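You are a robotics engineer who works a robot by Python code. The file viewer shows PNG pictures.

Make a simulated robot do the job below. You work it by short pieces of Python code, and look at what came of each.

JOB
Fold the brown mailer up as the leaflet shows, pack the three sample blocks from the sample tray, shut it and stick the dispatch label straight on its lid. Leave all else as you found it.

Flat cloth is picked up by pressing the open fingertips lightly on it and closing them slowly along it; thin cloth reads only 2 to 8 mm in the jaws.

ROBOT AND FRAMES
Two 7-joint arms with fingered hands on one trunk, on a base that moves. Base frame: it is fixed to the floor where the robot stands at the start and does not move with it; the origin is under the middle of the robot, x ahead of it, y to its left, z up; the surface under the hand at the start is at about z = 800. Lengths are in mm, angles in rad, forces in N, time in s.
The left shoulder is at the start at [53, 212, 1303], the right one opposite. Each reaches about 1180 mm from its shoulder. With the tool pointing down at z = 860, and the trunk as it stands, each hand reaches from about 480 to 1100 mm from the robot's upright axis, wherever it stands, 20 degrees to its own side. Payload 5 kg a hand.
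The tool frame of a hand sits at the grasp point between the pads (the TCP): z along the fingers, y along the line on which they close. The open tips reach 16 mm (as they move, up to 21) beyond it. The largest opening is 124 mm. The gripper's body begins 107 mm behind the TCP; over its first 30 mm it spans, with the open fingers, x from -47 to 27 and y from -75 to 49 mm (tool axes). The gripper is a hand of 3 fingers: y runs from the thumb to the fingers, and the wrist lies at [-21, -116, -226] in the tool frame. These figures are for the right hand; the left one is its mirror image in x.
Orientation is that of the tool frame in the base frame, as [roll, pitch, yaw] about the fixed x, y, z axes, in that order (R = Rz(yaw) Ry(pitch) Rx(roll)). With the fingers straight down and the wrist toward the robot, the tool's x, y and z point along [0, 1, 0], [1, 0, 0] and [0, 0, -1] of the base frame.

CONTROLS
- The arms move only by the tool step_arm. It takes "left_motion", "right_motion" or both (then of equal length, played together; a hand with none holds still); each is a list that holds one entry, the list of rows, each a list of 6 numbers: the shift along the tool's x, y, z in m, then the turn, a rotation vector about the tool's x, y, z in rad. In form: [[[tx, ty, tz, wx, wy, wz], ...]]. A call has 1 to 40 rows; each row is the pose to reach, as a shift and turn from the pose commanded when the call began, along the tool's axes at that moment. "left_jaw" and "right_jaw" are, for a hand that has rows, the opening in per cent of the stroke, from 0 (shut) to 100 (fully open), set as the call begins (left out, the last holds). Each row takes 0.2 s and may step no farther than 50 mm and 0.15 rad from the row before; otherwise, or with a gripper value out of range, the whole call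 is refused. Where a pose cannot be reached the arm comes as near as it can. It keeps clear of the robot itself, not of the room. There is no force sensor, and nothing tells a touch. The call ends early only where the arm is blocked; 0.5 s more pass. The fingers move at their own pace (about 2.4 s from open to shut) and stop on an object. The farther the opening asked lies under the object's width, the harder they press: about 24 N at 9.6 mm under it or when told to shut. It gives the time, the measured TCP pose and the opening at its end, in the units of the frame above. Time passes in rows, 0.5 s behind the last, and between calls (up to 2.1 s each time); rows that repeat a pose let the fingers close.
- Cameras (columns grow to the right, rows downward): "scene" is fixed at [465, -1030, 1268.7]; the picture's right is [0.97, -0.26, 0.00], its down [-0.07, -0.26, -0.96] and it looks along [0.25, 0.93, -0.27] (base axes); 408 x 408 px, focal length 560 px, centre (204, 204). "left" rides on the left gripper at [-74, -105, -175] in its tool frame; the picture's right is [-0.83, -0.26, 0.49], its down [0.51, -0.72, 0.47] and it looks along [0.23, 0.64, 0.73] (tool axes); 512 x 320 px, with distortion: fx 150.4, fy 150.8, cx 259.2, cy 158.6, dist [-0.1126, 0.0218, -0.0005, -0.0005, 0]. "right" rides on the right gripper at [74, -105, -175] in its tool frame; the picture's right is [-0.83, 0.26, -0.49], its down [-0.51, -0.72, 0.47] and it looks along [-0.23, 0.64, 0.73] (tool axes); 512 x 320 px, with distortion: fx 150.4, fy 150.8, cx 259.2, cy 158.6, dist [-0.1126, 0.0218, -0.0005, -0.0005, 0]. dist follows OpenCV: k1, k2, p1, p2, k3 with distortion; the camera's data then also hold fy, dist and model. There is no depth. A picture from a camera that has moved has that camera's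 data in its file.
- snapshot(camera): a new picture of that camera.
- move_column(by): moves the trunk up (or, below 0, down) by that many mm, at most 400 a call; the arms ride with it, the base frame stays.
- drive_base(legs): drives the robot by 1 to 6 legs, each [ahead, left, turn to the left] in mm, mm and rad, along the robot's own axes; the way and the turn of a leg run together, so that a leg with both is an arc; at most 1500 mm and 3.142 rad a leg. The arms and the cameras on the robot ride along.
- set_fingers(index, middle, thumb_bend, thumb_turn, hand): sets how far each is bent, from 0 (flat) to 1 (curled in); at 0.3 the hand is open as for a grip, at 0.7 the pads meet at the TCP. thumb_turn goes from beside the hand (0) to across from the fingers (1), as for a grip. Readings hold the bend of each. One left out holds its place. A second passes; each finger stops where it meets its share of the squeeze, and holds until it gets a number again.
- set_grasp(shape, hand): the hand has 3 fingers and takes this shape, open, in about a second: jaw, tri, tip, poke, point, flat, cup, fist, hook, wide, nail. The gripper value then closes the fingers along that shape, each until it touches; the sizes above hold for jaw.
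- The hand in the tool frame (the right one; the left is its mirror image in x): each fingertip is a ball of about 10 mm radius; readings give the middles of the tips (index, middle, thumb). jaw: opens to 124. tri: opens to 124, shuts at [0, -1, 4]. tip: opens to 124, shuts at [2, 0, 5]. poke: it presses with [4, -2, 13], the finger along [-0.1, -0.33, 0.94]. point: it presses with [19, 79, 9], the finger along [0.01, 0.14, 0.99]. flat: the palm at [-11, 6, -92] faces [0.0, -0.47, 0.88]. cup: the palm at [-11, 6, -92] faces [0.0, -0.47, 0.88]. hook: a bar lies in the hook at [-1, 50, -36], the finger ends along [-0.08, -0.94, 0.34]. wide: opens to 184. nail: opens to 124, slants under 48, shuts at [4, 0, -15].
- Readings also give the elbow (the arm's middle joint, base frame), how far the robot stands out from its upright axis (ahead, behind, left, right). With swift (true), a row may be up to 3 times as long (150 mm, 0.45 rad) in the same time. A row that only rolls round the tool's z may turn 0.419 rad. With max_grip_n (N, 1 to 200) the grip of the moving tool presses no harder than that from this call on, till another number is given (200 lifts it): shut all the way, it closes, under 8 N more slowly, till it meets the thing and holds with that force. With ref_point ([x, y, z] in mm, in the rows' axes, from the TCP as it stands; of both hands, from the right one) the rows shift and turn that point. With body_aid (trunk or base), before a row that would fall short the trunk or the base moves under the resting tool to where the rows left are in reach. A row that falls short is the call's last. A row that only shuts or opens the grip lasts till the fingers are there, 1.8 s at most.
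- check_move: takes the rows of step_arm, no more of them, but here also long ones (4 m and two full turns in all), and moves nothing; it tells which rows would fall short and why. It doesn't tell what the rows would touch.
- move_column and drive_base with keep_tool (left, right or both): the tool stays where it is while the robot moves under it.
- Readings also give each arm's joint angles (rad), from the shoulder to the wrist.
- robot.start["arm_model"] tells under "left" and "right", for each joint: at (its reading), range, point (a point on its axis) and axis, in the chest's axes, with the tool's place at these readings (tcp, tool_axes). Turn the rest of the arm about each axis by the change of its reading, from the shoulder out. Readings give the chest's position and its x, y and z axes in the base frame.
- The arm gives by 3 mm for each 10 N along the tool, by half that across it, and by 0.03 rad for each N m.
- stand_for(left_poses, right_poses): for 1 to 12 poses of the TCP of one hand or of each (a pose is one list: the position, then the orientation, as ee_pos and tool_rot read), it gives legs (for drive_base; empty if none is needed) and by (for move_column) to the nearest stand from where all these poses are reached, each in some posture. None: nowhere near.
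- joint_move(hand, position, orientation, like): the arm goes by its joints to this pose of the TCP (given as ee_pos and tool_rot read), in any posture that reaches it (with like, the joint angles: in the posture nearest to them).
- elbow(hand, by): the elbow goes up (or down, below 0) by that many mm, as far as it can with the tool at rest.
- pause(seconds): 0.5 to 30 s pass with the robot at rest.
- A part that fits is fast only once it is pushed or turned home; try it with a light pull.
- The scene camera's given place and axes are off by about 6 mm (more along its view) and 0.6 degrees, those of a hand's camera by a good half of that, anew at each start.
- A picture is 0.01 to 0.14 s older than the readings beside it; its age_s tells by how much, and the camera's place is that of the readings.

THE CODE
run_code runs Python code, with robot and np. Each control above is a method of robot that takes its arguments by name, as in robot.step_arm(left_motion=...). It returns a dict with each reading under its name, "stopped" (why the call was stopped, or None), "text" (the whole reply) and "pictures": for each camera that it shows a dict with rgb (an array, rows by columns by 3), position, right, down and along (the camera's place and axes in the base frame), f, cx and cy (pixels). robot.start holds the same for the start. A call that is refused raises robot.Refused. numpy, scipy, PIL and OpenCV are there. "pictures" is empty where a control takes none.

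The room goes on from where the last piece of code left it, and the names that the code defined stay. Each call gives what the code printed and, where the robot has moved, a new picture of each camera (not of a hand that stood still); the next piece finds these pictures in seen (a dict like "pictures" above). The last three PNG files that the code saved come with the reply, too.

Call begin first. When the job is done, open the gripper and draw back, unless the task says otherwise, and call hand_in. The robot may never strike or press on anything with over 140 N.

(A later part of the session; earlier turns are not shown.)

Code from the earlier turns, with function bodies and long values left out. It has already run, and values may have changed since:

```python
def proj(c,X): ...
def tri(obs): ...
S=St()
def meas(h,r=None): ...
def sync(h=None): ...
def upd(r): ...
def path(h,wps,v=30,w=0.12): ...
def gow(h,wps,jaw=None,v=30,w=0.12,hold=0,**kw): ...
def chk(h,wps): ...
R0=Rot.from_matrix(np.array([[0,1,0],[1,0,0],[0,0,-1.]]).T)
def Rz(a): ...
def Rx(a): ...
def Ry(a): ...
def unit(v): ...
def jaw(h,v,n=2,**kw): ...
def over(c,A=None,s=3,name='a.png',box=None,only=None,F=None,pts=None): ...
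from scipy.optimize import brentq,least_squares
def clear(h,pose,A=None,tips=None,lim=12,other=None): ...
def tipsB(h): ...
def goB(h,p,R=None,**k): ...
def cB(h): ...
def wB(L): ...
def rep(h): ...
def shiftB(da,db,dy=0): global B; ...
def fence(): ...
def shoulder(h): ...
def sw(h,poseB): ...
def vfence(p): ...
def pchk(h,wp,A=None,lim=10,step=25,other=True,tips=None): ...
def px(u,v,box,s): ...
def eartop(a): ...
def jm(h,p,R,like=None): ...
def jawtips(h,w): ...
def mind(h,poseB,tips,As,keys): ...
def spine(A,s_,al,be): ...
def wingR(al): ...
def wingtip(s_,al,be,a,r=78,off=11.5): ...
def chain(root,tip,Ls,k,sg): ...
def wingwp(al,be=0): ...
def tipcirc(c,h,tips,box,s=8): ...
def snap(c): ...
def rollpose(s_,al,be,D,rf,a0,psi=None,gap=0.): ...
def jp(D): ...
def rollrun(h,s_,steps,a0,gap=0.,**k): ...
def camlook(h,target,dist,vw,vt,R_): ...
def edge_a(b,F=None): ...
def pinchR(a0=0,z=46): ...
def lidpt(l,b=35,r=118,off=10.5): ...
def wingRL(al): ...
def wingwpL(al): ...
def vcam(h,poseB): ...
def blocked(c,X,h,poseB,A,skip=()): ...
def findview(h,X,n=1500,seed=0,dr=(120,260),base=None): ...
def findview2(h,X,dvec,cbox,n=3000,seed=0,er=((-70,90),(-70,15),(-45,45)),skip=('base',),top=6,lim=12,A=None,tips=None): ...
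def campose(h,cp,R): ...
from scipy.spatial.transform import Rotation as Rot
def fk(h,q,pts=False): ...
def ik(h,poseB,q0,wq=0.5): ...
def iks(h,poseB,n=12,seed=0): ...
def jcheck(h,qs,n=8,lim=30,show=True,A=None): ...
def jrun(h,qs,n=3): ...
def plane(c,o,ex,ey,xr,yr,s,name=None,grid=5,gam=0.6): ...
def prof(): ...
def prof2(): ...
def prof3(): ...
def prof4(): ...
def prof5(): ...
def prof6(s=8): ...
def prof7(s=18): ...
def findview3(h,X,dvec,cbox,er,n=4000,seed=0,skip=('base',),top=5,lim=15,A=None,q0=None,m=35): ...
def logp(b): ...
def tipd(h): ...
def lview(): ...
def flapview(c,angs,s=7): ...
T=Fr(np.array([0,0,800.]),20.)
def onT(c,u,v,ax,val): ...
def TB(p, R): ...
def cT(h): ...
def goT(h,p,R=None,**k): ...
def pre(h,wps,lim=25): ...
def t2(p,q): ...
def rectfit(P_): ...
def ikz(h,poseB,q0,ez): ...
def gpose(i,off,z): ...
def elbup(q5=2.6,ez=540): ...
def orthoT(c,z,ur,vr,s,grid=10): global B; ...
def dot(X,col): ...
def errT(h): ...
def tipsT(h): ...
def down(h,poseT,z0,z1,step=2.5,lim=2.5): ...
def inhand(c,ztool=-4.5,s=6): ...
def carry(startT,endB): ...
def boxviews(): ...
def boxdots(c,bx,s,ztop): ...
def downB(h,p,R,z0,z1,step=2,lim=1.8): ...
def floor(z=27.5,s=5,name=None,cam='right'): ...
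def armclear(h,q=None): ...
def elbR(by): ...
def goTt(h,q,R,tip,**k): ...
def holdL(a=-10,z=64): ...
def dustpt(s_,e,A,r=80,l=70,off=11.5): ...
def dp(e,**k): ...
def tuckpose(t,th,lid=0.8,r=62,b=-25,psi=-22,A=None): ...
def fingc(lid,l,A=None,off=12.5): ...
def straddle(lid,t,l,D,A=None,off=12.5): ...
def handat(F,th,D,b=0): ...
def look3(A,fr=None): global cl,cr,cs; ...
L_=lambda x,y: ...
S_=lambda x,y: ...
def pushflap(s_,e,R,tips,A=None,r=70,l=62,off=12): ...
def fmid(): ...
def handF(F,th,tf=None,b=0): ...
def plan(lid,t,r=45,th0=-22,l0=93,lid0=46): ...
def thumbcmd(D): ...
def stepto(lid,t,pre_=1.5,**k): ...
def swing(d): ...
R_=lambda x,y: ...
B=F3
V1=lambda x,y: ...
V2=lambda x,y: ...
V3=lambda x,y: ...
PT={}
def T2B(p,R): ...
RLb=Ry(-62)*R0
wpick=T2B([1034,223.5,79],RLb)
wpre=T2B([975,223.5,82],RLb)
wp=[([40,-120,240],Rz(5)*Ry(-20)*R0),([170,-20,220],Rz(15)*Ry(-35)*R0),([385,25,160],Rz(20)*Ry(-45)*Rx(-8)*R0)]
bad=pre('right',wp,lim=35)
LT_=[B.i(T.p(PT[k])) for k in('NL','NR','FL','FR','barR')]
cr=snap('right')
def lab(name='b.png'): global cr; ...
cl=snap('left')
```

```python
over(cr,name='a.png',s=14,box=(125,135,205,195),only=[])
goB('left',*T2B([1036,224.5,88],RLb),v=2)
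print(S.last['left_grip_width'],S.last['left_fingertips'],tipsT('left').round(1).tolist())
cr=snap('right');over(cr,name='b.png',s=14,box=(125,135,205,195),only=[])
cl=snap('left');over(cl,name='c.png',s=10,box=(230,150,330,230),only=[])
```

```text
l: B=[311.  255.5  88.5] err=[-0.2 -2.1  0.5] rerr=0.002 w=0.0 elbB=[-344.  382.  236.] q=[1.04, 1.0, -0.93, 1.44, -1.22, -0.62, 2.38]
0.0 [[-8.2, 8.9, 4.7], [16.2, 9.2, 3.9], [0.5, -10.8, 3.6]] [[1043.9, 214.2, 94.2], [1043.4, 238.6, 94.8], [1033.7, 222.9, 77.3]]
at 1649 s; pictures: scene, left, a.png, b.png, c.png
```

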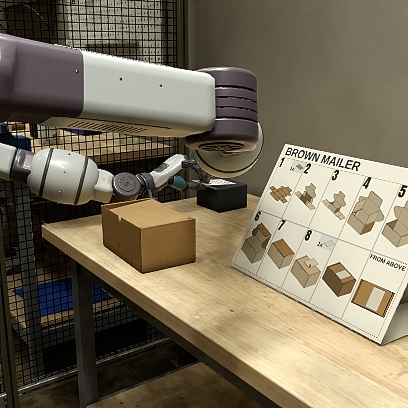

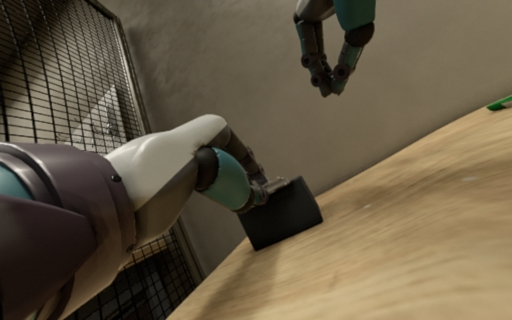

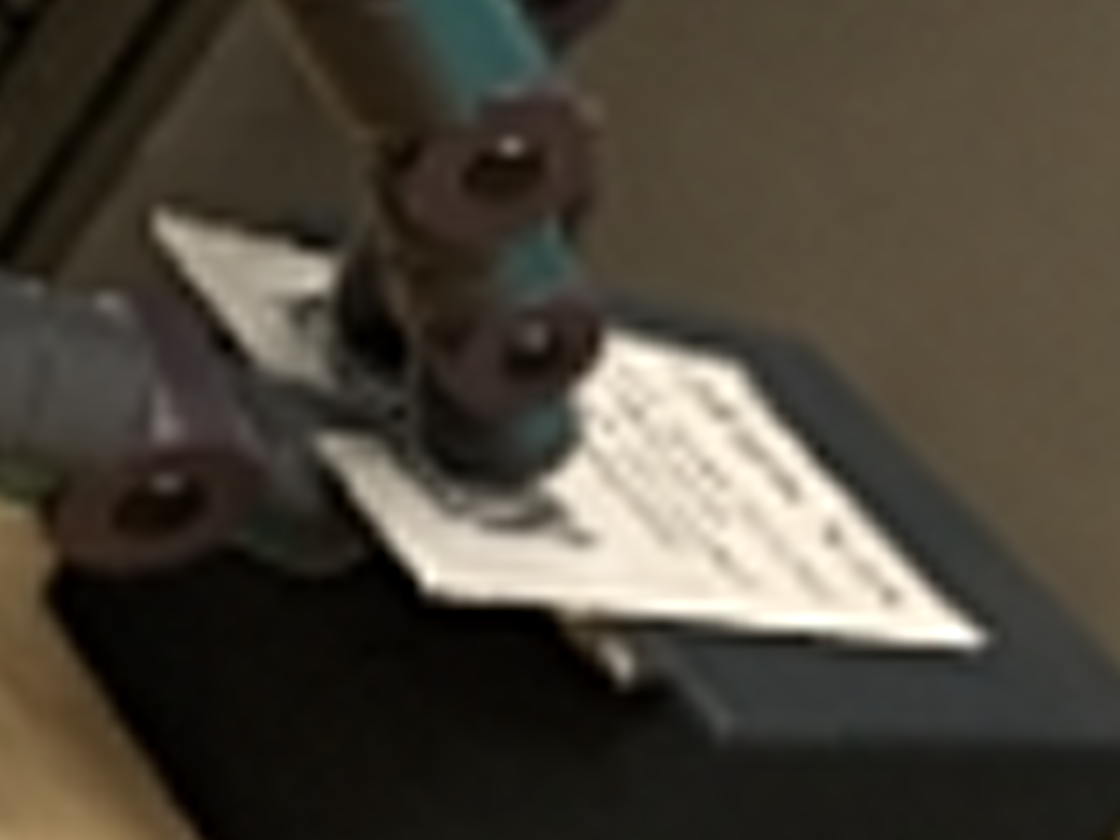

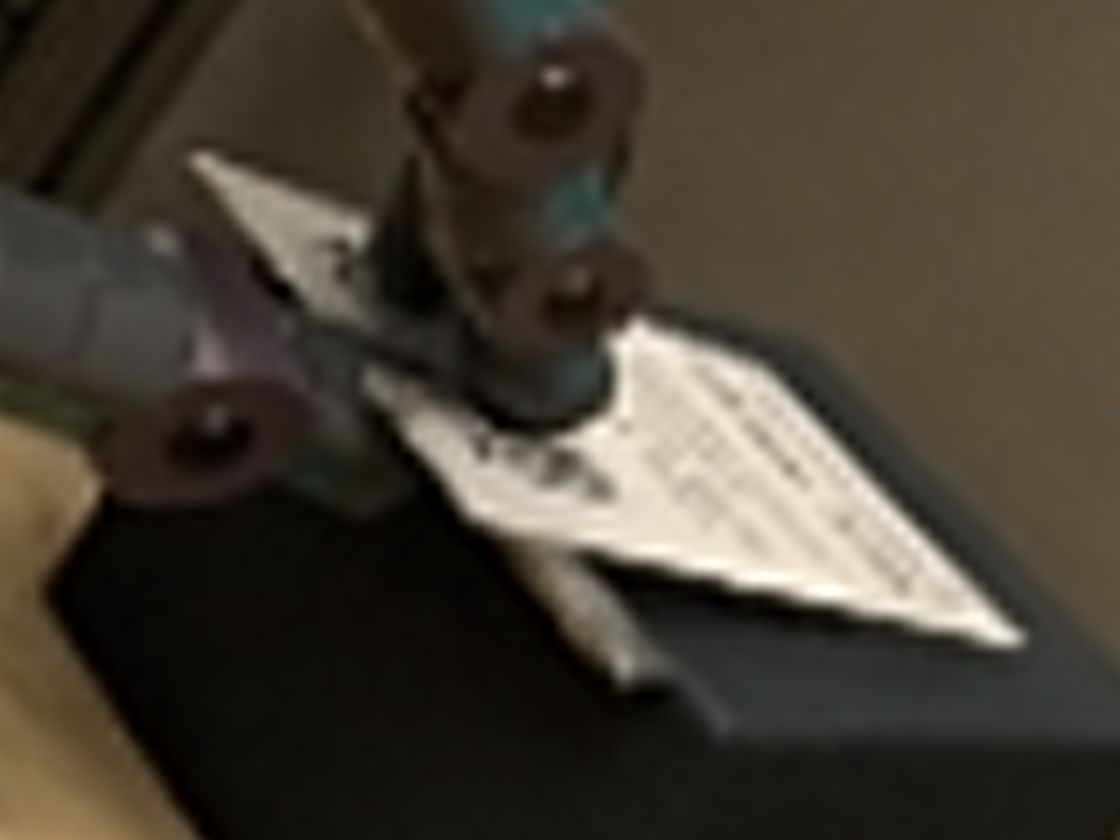

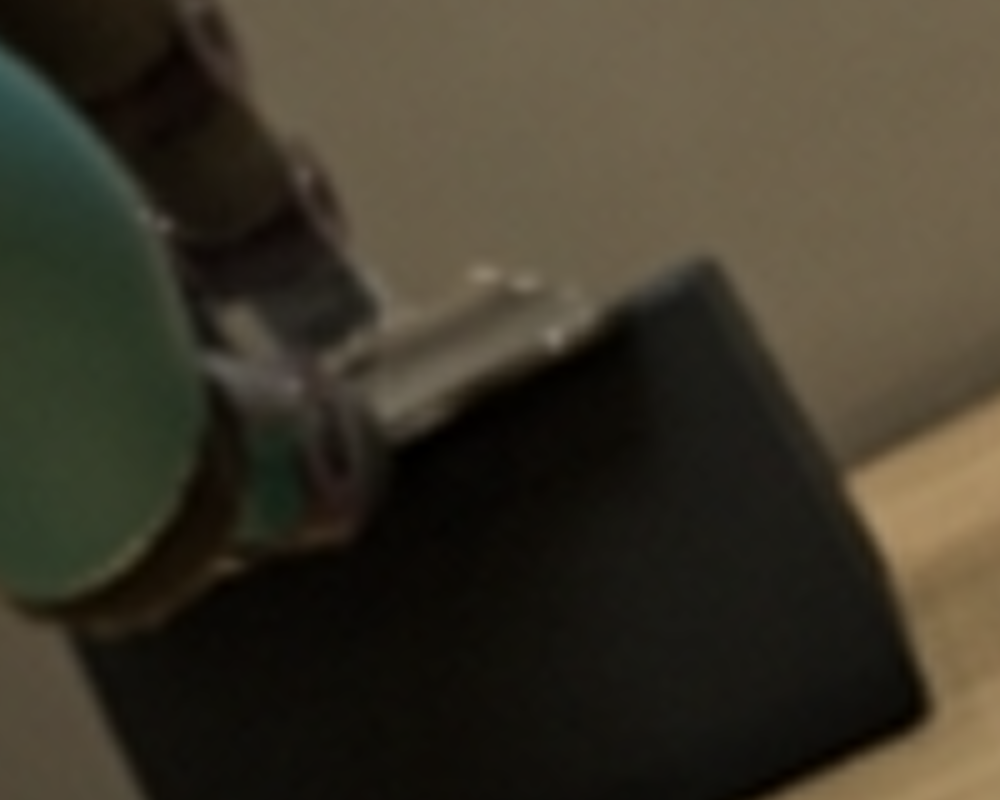

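```python
goB('left',*T2B([1037,224.5,105],RLb),v=3)
cr=snap('right');over(cr,name='a.png',s=8,box=(110,110,230,220),only=[])
goB('left',*T2B([1039,224.5,130],RLb),v=4)
print(S.last['left_grip_width'],S.last['left_fingertips'])
cr=snap('right');over(cr,name='b.png',s=8,box=(110,110,230,220),only=[])
cl=snap('left');over(cl,name='c.png',s=7,box=(220,140,360,270),only=[])
```

```text
l: B=[311.4 257.2 105.4] err=[-0.8 -0.5  0.4] rerr=0.002 w=0.0 elbB=[-344.  392.  243.] q=[1.06, 1.03, -0.94, 1.47, -1.17, -0.62, 2.34]
l: B=[315.1 256.1 129.2] err=[ 0.9 -1.7 -0.8] rerr=0.002 w=0.0 elbB=[-348.  395.  251.] q=[1.08, 1.04, -0.93, 1.5, -1.11, -0.6, 2.28]
0.0 [[-8.4, 6.6, 4.9], [16.2, 9.2, 3.9], [0.1, -9.3, 2.6]]
at 1653 s; pictures: scene, left, a.png, b.png, c.png
```

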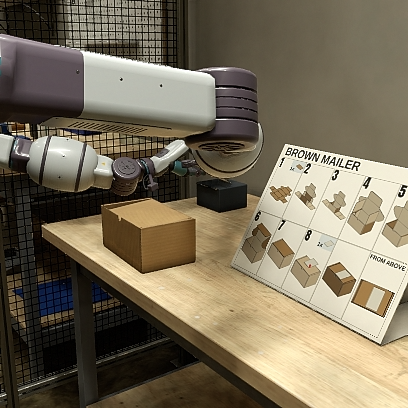

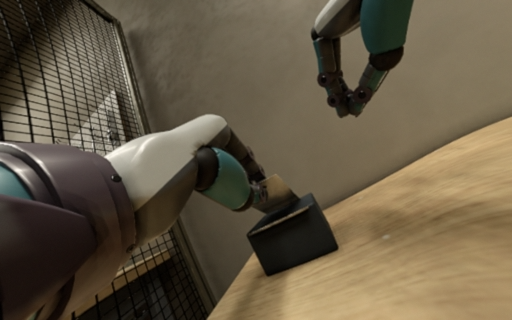

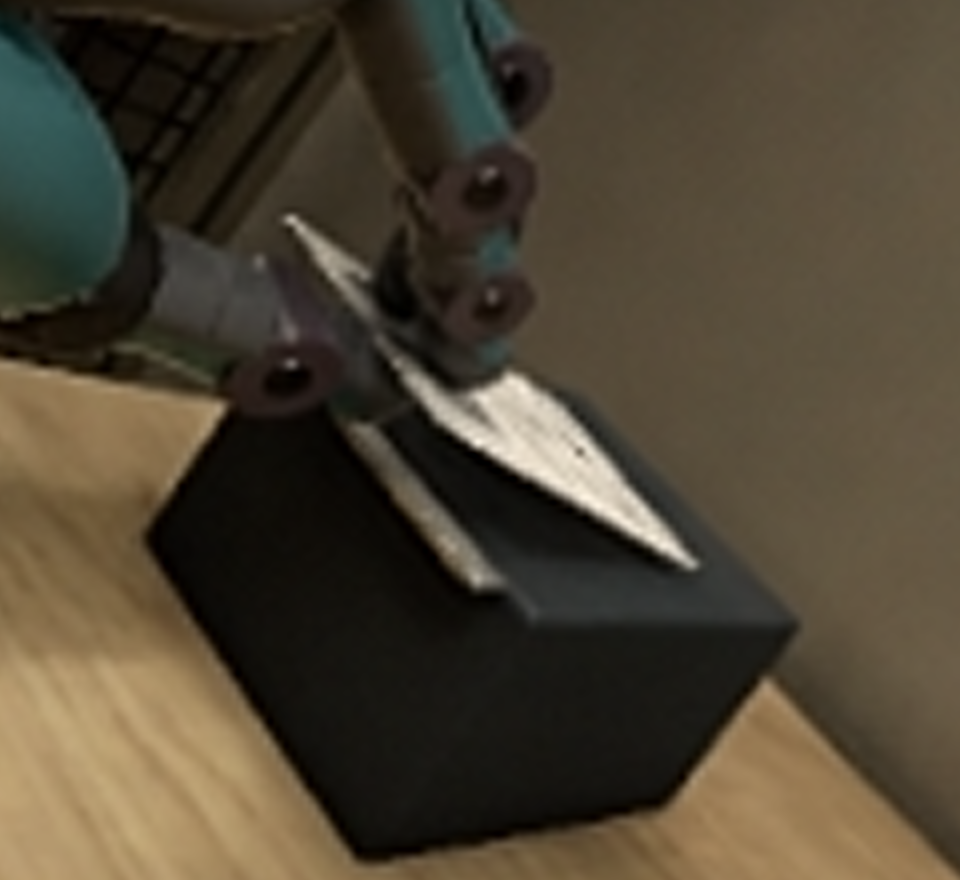

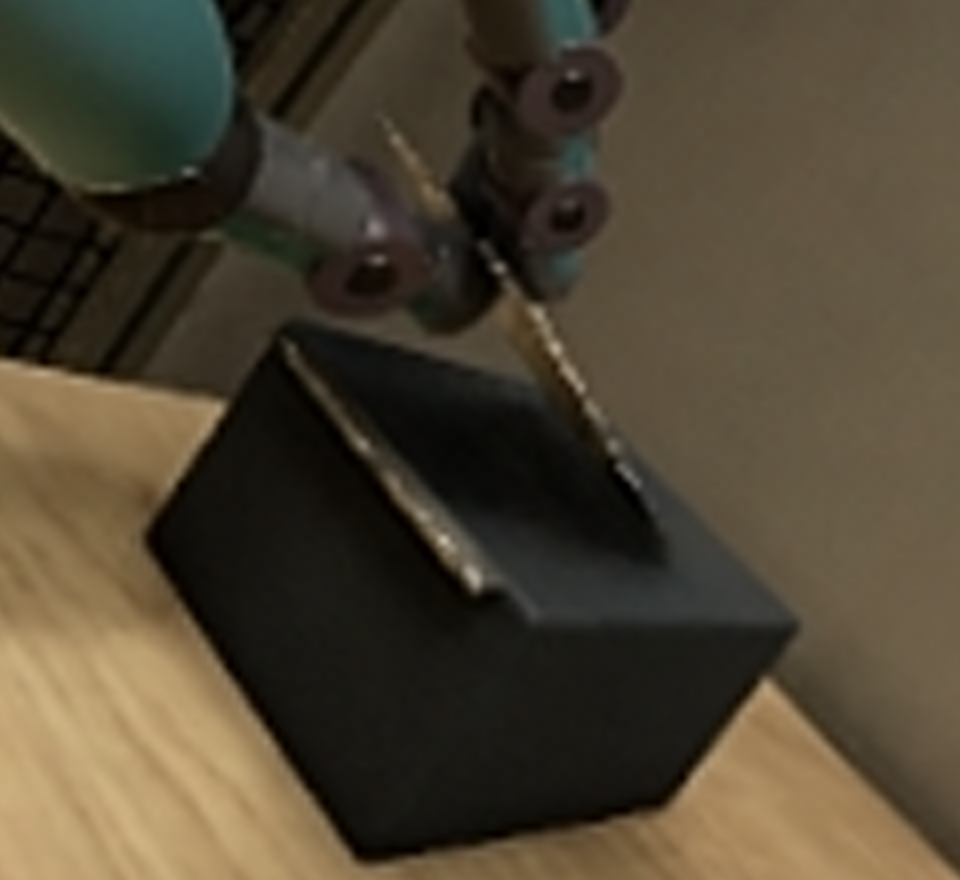

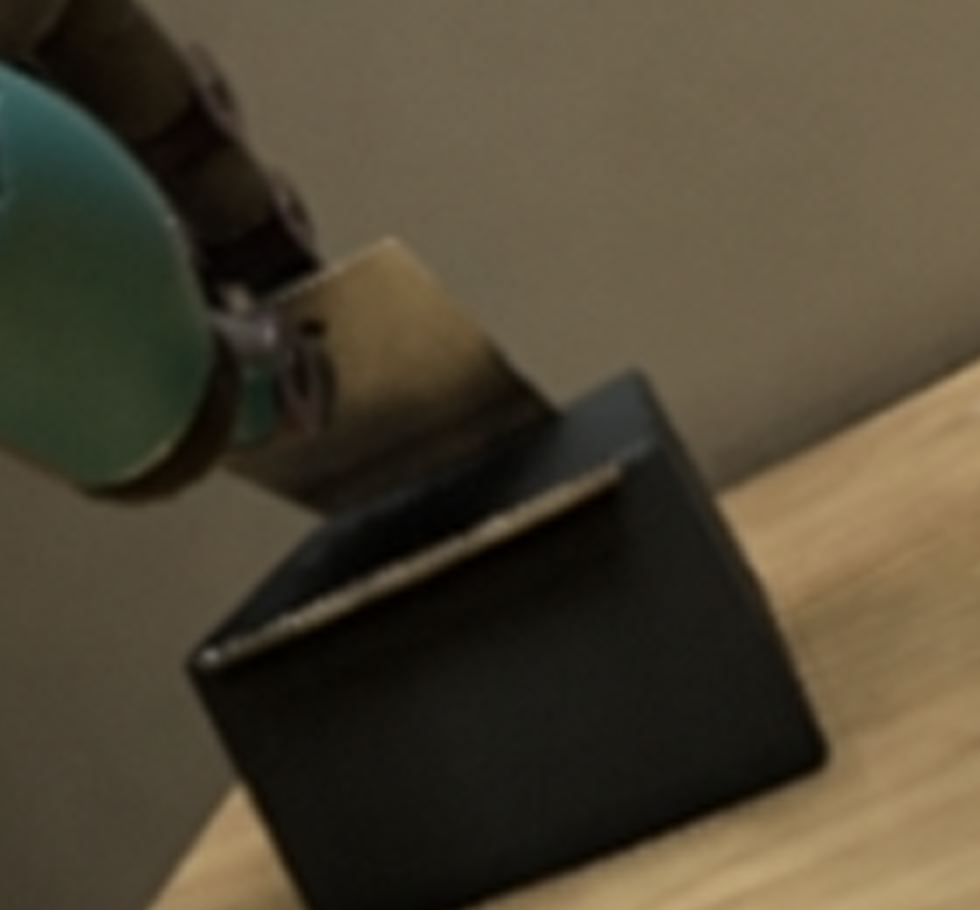

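```python
goB('left',*T2B([1040,224.5,150],RLb),v=4)
cr=snap('right');over(cr,name='a.png',s=8,box=(120,95,240,215),only=[])
goB('left',*T2B([1040,224.5,180],RLb),v=5)
print(S.last['left_grip_width'],S.last['left_fingertips'])
cr=snap('right');over(cr,name='b.png',s=8,box=(120,85,240,205),only=[])
cl=snap('left');over(cl,name='c.png',s=7,box=(220,140,360,270),only=[])
```

```text
l: B=[314.5 256.2 149.9] err=[-0.7 -1.7 -0.1] rerr=0.002 w=0.0 elbB=[-346.  402.  259.] q=[1.09, 1.06, -0.92, 1.53, -1.05, -0.59, 2.23]
l: B=[314.8 256.1 179.7] err=[-0.4 -1.8 -0.3] rerr=0.002 w=0.0 elbB=[-345.  409.  276.] q=[1.12, 1.09, -0.92, 1.57, -0.97, -0.59, 2.17]
0.0 [[-8.4, 6.6, 4.9], [16.2, 9.2, 3.9], [0.1, -9.3, 2.6]]
at 1656 s; pictures: scene, left, a.png, b.png, c.png
```

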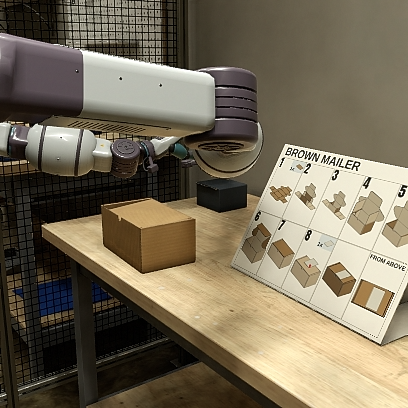

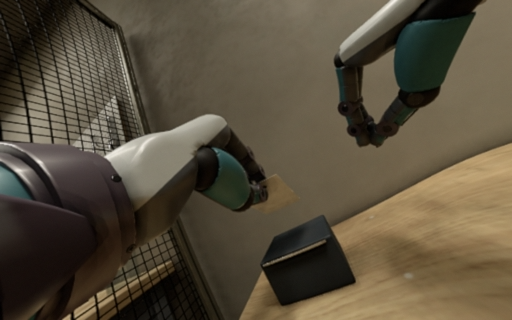

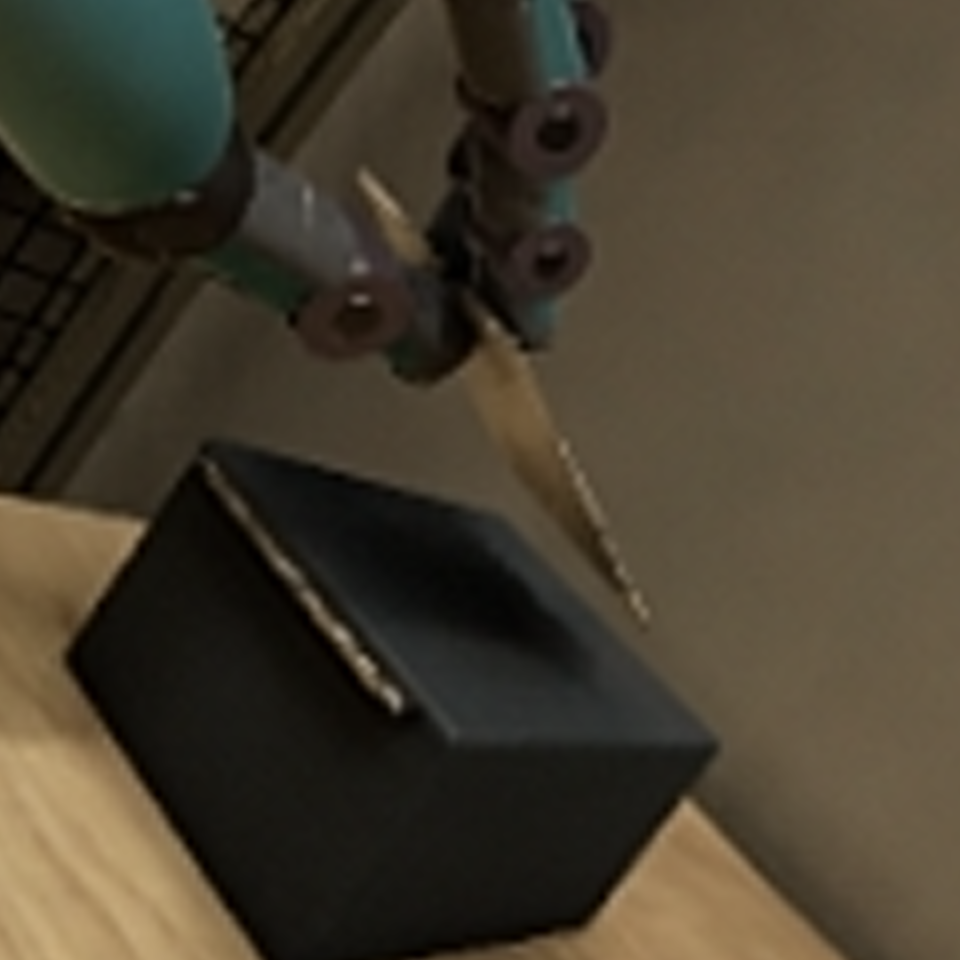

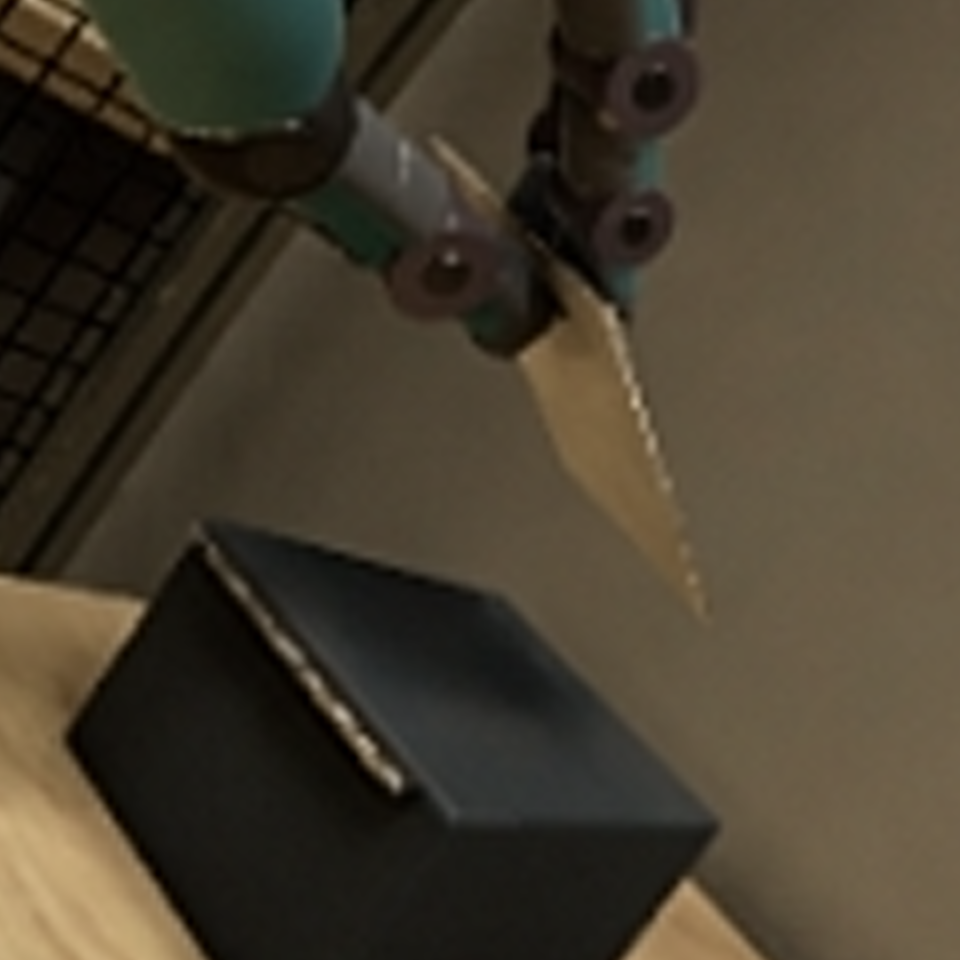

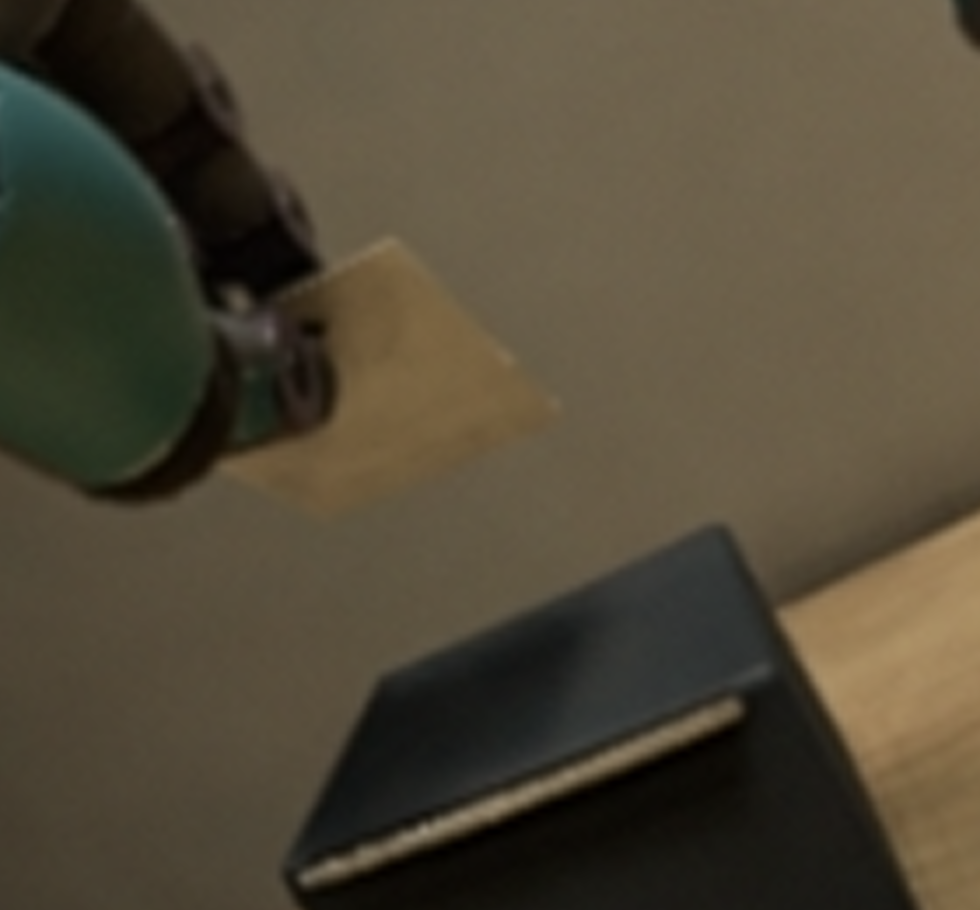

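```python
pL,RL=meas('left')
def totool(X): return RL.inv().apply(X-pL)
Rr_=lambda x,y:(cr,120+x/8,85+y/8);Ll_=lambda x,y:(cl,220+x/7,140+y/7)
LO=[('NL',*Rr_(432,138)),('NR',*Rr_(612,308)),('FR',*Rr_(712,628)),('FL',*Rr_(562,462)),('NR',*Ll_(392,237)),('FR',*Ll_(563,407)),('FL',*Ll_(325,523))]
for k in('NR','FR','FL'):
    X,r=tri([o[1:] for o in LO if o[0]==k]);print(k,totool(X).round(1),np.round(r,1))
LOB=[(k,c,u,v,pL,RL) for k,c,u,v in LO]
def labpts(x,Ln=112.5,W=74.5):
    Rl=Rot.from_rotvec(x[3:6]);loc={'NL':(W/2,0,0),'NR':(-W/2,0,0),'FL':(W/2,0,Ln),'FR':(-W/2,0,Ln)}
    return {k:x[:3]+Rl.apply(v) for k,v in loc.items()}
def fitlab(obs,**kw):
    def res(x):
        P_=labpts(x,**kw);return np.concatenate([proj(c,p+R.apply(P_[k]))-[u,v] for k,c,u,v,p,R in obs])
    s=least_squares(res,[0,0,-10,0,0,0.001]);print(s.x[:3].round(1),np.degrees(s.x[3:]).round(1),s.fun.round(1));return s.x
xl=fitlab(LOB)
```

```text
NR [-37.1  -2.1 -12.2] [0.2 0.2]
FR [-37.4  -6.6  97.3] [1.9 1.9]
FL [36.5 -4.4 95. ] [0.6 0.6]
[ -0.4  -0.7 -13.3] [2.  0.7 2.4] [-0.4  0.1 -0.1  0.   0.5 -0.7  0.5  0.5 -0.  -0.4  0.3  1.1 -0.3 -0.2]
at 1656 s; pictures: none, as the robot has not moved
```

```python
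LP=labpts(xl);LN=(LP['NL']+LP['NR'])/2;LFc=(LP['FL']+LP['FR'])/2
ez_=unit(LFc-LN);ex_=unit(LP['FL']-LP['FR']);ey_=np.cross(ez_,ex_);Rlab=Rot.from_matrix(np.c_[ex_,ey_,ez_])
def laypose(slope,far,yaw=0):
    R=Rz(yaw)*Ry(-(90-slope))*R0*Rlab.inv()
    return np.array(far,float)-R.apply(LFc),R
q=np.array(S.last['left_joint angles'])
for sl_ in (26,23,20,17):
    w_=laypose(sl_,[55.5,-19,103.5]);print(sl_,w_[0].round(1),sw('left',w_),clear('left',B.pose(*w_),lim=25))
wl=laypose(21,[55.5,-19,140])
wp=[(np.array([200,230,200.]),cB('left')[1]),(np.array([60,150,200.]),Rz(-10)*Ry(-66)*R0),(np.array([-10,50,190.]),Rz(-5)*Ry(-70)*R0),wl]
for w_ in wp+[laypose(21,[55.5,-19,103.5])]:
    q,e=ik('left',w_,q);J=fk('left',q,True)[2];print(w_[0].round(),q.round(2),round(e,1),sw('left',w_),T.i(J[3]).round(),vfence(J[3]),armclear('left',q))
print(chk('left',wB(wp)))
```

```text
26 [-33.2 -18.8 148. ] 406 {'f': (18, 'thumb')}
23 [-35.4 -18.8 143.3] 420 {'f': (12, 'thumb'), 'lid': (20, 'thumb'), 't': (20, 'thumb')}
20 [-37.4 -18.8 138.5] 434 {'f': (6, 'thumb'), 'lid': (14, 'thumb'), 't': (14, 'thumb')}
17 [-39.1 -18.8 133.6] 450 {'f': (-1, 'thumb'), 'lid': (8, 'thumb'), 't': (8, 'thumb')}
[200. 230. 200.] [ 1.    1.3  -0.95  1.92 -0.88 -0.8   2.13] 0.0 587 [322. 466. 335.] 194 {'leaflet': 432, 'box': 114, 'table': 155}
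[ 60. 150. 200.] [ 0.86  1.49 -1.06  2.19 -1.23 -0.94  2.41] 0.0 487 [268. 492. 400.] 167 {'leaflet': 481, 'box': 132, 'table': 144}
[-10.  50. 190.] [ 0.77  1.32 -1.12  2.37 -1.24 -1.21  2.06] 0.0 414 [286. 471. 320.] 188 {'leaflet': 442, 'box': 151, 'table': 157}
[-37. -19. 177.] [ 0.74  1.09 -1.16  2.4  -1.27 -1.35  1.82] 0.0 400 [303. 424. 223.] 236 {'leaflet': 417, 'box': 175, 'table': 169}
[-37. -19. 140.] [ 0.72  1.07 -1.19  2.33 -1.33 -1.36  1.88] 0.0 429 [299. 417. 210.] 242 {'leaflet': 407, 'box': 172, 'table': 147}
every row is in reach
left fingertips at the last pose, as now bent (base frame): [[650.0, 196.0, 983.0], [643.0, 219.0, 984.0], [641.0, 201.0, 968.0]]
at 1656 s; pictures: scene
```

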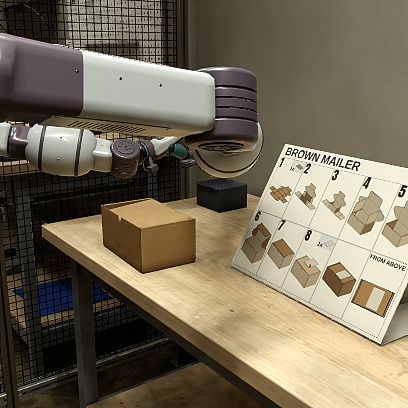

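```python
wp=[([260,20,215],Rz(30)*Ry(-40)*Rx(-4)*R0),([170,-40,240],Rz(25)*Ry(-25)*R0)]
bad=pre('right',wp,lim=35)
assert not bad
gow('right',wB(wp),v=25)
r=upd(robot.drive_base(legs=[[-120,-35,0]]));sync();print(r['stopped'],r['robot x, y, heading'] if 'robot x, y, heading' in r else '')
print(rep('left'));print(rep('right'));print(T.i(shoulder('left')),T.i(shoulder('right')),fence())
cr=snap('right');over(cr,name='b.png',s=2,only=['lid','f','k','sl','sr'])
cl=snap('left');over(cl,name='c.png',s=4,box=(220,100,470,300),only=['lid','f','k','sl','sr'],pts=[B.i(meas('left')[0]+meas('left')[1].apply(v)) for v in LP.values()])
```

```text
[ 2.08  0.19 -1.95  1.58  0.03 -0.84  1.82] 0.0 698 {'leaflet': 168, 'box': 161, 'table': 266}
   [ 2.27  0.3  -1.99  1.85  0.48 -0.9   1.7 ] 0.0 612 {'leaflet': 251, 'box': 245, 'table': 347}
r: B=[169.3 -39.1 239.8] err=[-0.7  0.9 -0.2] rerr=0.007 w=0.0 elbB=[ -95. -543.  563.] q=[2.29, 0.29, -2.01, 1.85, 0.48, -0.89, 1.71]
None [36.6, -200.6, 0.251]
l: B=[195.9 224.9 179.7] err=[0. 0. 0.] rerr=0.000 w=0.0 elbB=[-466.  376.  277.] q=[1.12, 1.09, -0.92, 1.58, -0.96, -0.59, 2.17]
r: B=[ 48.4 -70.  239.4] err=[0. 0. 0.] rerr=0.000 w=0.0 elbB=[-216. -574.  566.] q=[2.3, 0.29, -2.01, 1.85, 0.48, -0.89, 1.71]
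[ 5.75988228e+01 -3.57380295e-01  4.54322830e+02] [  15.72313911 -421.67593054  454.36517   ] 268
at 1660 s; pictures: scene, right, left, b.png, c.png
```

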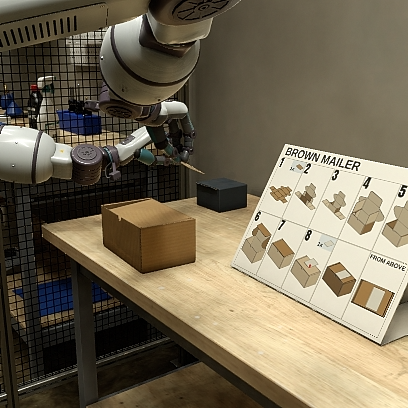

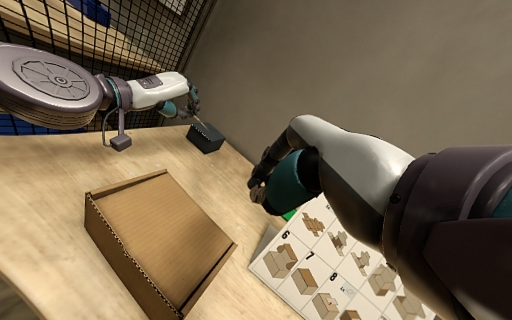

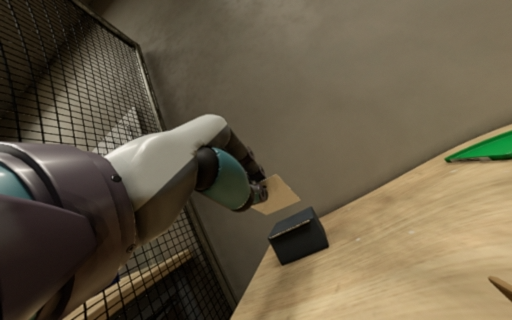

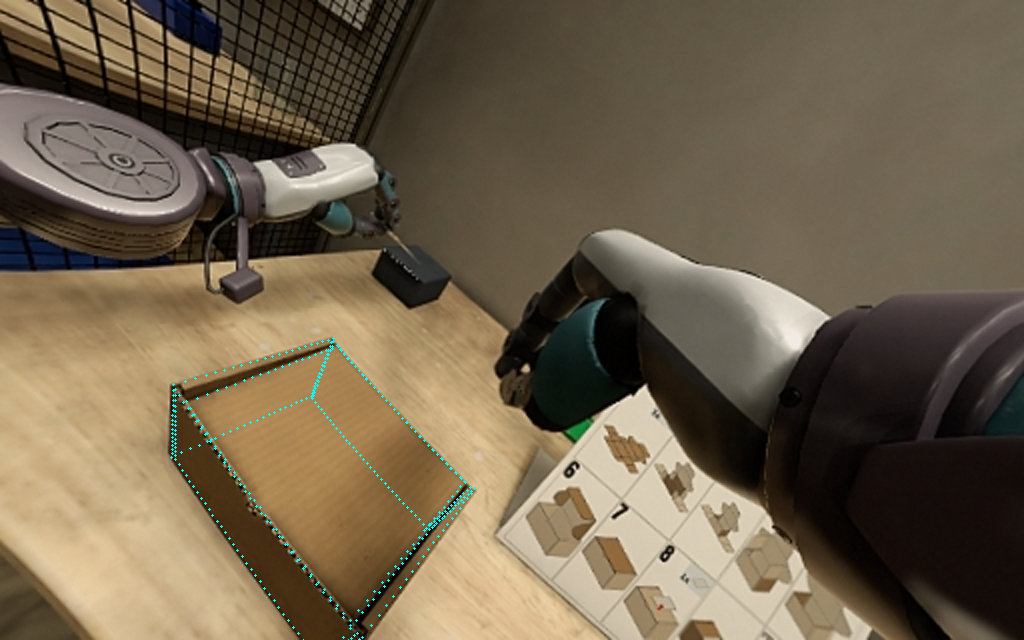

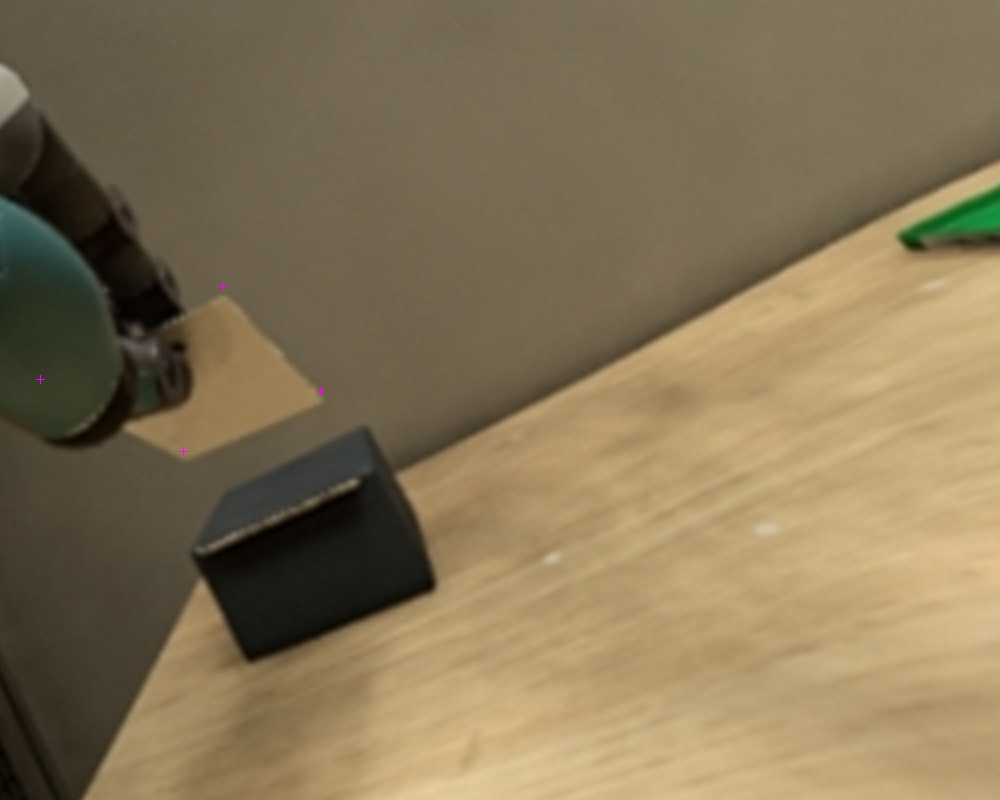

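```python
RW=Rz(55)*Ry(0)*R0
wr=(np.array([95,-75,190.]),RW)
vc=vcam('right',wr);print(vc['position'].round(),[proj(vc,np.array(p_,float)).round().tolist() for p_ in [(55,18,103),(55,-56,103),(-57,18,103),(-57,-56,103),(-66,107,103),(66,107,103),(-66,-107,103),(66,-107,103)]])
bad=pre('right',[([80,-90,230],Rz(45)*Ry(-10)*R0),wr],lim=30)
assert not bad
gow('right',wB([([80,-90,230],Rz(45)*Ry(-10)*R0),wr]),v=20,w=.08)
wl=laypose(21,[55.5,-19,130])
wp=[(np.array([60,190,205.]),Ry(-66)*R0),(np.array([-35,80,200.]),Ry(-70)*R0),(wl[0]+[0,0,15],wl[1])]
bad=pre('left',wp,lim=25)
for w_ in path('left',wB(wp),25): print(B.i(w_[0]+w_[1].apply(LFc)).round(),end=' ')
```

```text
[ -26. -119.  365.] [[209.0, 160.0], [215.0, 197.0], [142.0, 160.0], [140.0, 206.0], [140.0, 117.0], [209.0, 125.0], [132.0, 246.0], [226.0, 226.0]]
   [ 2.26  0.32 -1.94  1.59  1.28 -0.55  0.72] 0.0 695 {'leaflet': 277, 'box': 296, 'table': 383}
   [ 2.13  0.23 -1.81  1.35  1.63 -0.74  0.15] 0.0 762 {'leaflet': 218, 'box': 272, 'table': 364}
r: B=[ 96.  -73.8 190.1] err=[1.  1.2 0.1] rerr=0.002 w=0.0 elbB=[-206. -517.  563.] q=[2.28, 0.17, -2.07, 1.35, 1.89, -0.56, 0.08]
   [ 0.95  1.33 -0.96  1.94 -1.05 -0.83  2.28] 0.0 579 {'leaflet': 484, 'box': 137, 'table': 151}
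   [ 0.85  1.29 -1.01  2.2  -1.1  -1.1   2.09] 0.0 481 {'leaflet': 471, 'box': 180, 'table': 183}
   [ 0.87  1.06 -1.06  2.21 -1.12 -1.18  1.91] 0.0 479 {'leaflet': 418, 'box': 176, 'table': 172}
[259. 225. 134.] [237. 218. 140.] [215. 211. 145.] [193. 205. 150.] [171. 198. 155.] [149. 191. 161.] [133. 173. 161.] [118. 154. 161.] [103. 136. 161.] [ 87. 118. 161.] [ 72.  99. 162.] [ 57.  81. 162.] [ 56.  61. 158.] [ 56.  41. 155.] [ 56.  21. 152.] [ 56.   1. 148.] [ 55. -19. 145.]
at 1663 s; pictures: scene, right
```

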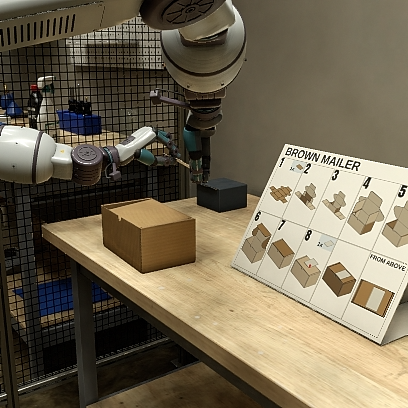

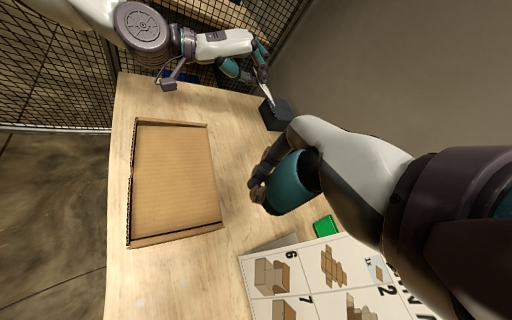

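```python
c0=snap('right')
plane(c0,(0,0,102),(0,-1,0),(1,0,0),(-125,125),(-90,90),4,name='a.png',grid=10,gam=0.9)
gow('left',wB(wp),v=14,w=.06);print(fence(),armclear('left'),S.last['left_fingertips'])
cr=snap('right')
pL,RL=meas('left');LPB=[B.i(pL+RL.apply(v)) for v in LP.values()];print(np.round(LPB,1))
over(cr,name='b.png',s=6,box=(100,100,260,260),only=['lid','f','k','sl','sr'],pts=LPB)
```

```text
l: B=[-38.  -18.  182.3] err=[-1.2  0.8  0.7] rerr=0.004 w=0.0 elbB=[-520.  370.  220.] q=[0.85, 1.06, -1.02, 2.21, -1.12, -1.16, 1.9]
271 {'leaflet': 418, 'box': 177, 'table': 172} [[-8.4, 6.6, 4.9], [16.2, 9.2, 3.9], [0.1, -9.3, 2.6]]
[[-50.6  19.1 186. ]
 [-50.9 -55.4 186. ]
 [ 54.4  18.7 145.6]
 [ 54.1 -55.8 145.6]]
at 1669 s; pictures: scene, left, a.png, b.png
```

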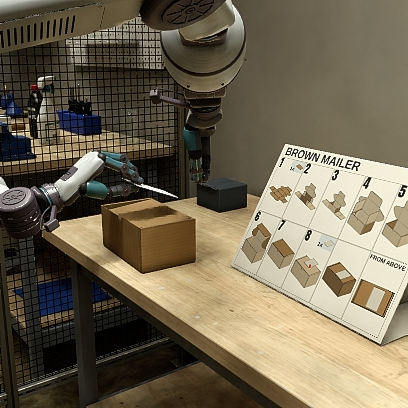

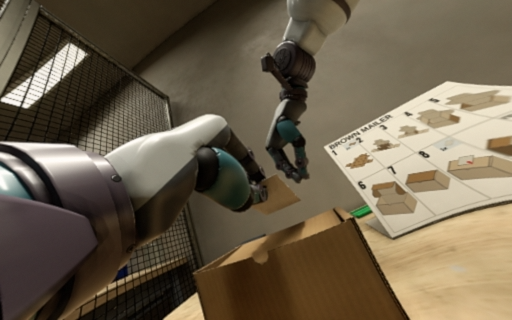

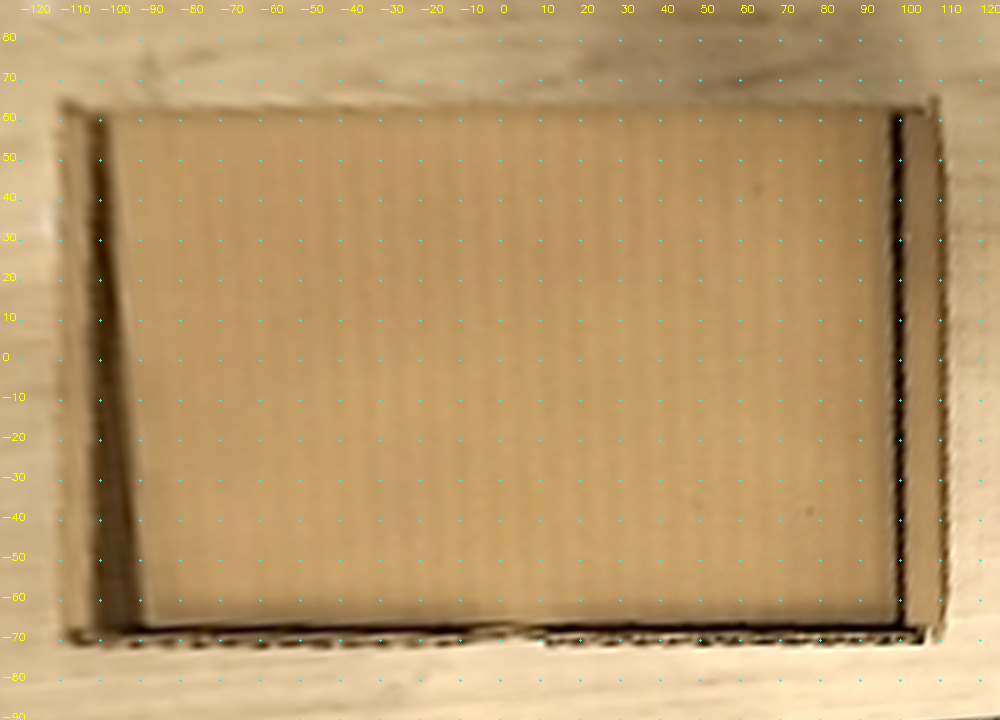

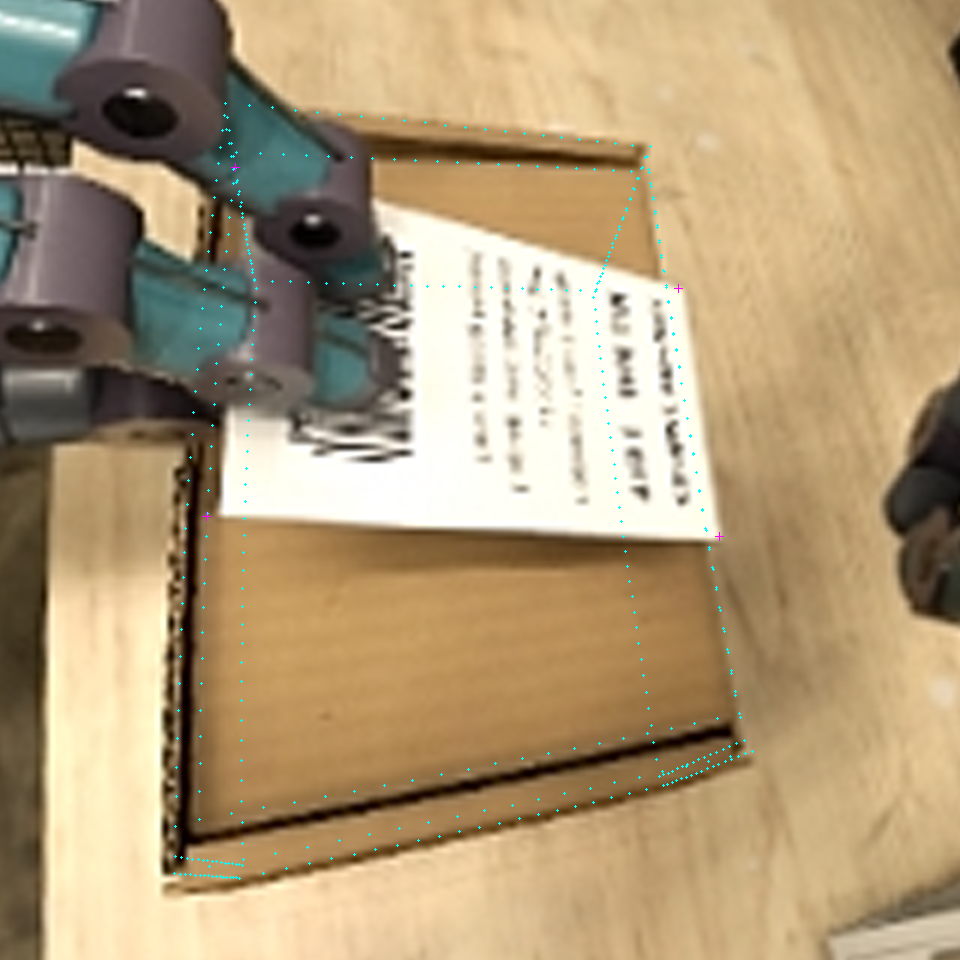

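```python
shiftB(-3.5,0,0);sync('right')
goB('left',*laypose(21,[55,-19,118]),v=6,w=.05)
goB('left',*laypose(21,[55,-19,107]),v=3,w=.05)
cr=snap('right');cl=snap('left');cs=snap('scene')
pL,RL=meas('left');LPB=[B.i(pL+RL.apply(v)) for v in LP.values()];print(np.round(LPB,1))
plane(cr,(0,0,105),(0,-1,0),(1,0,0),(-125,125),(-90,90),4,name='a.png',grid=10,gam=0.9)
over(cl,name='c.png',s=7,box=(220,140,370,270),only=['lid','f'],pts=LPB)
over(cs,name='b.png',s=8,box=(95,160,205,260),only=[],pts=LPB)
```

```text
l: B=[-37.2 -19.  153.7] err=[ 0.1 -0.2 -0.9] rerr=0.003 w=0.0 elbB=[-522.  369.  212.] q=[0.81, 1.04, -1.03, 2.17, -1.18, -1.16, 1.94]
l: B=[-38.9 -18.  144.3] err=[-1.6  0.7  0.7] rerr=0.005 w=0.0 elbB=[-522.  363.  206.] q=[0.8, 1.04, -1.03, 2.16, -1.2, -1.16, 1.96]
[[-51.5  19.  148. ]
 [-51.8 -55.4 147.9]
 [ 53.7  18.6 107.9]
 [ 53.3 -55.9 107.9]]
at 1672 s; pictures: scene, left, a.png, c.png, b.png
```

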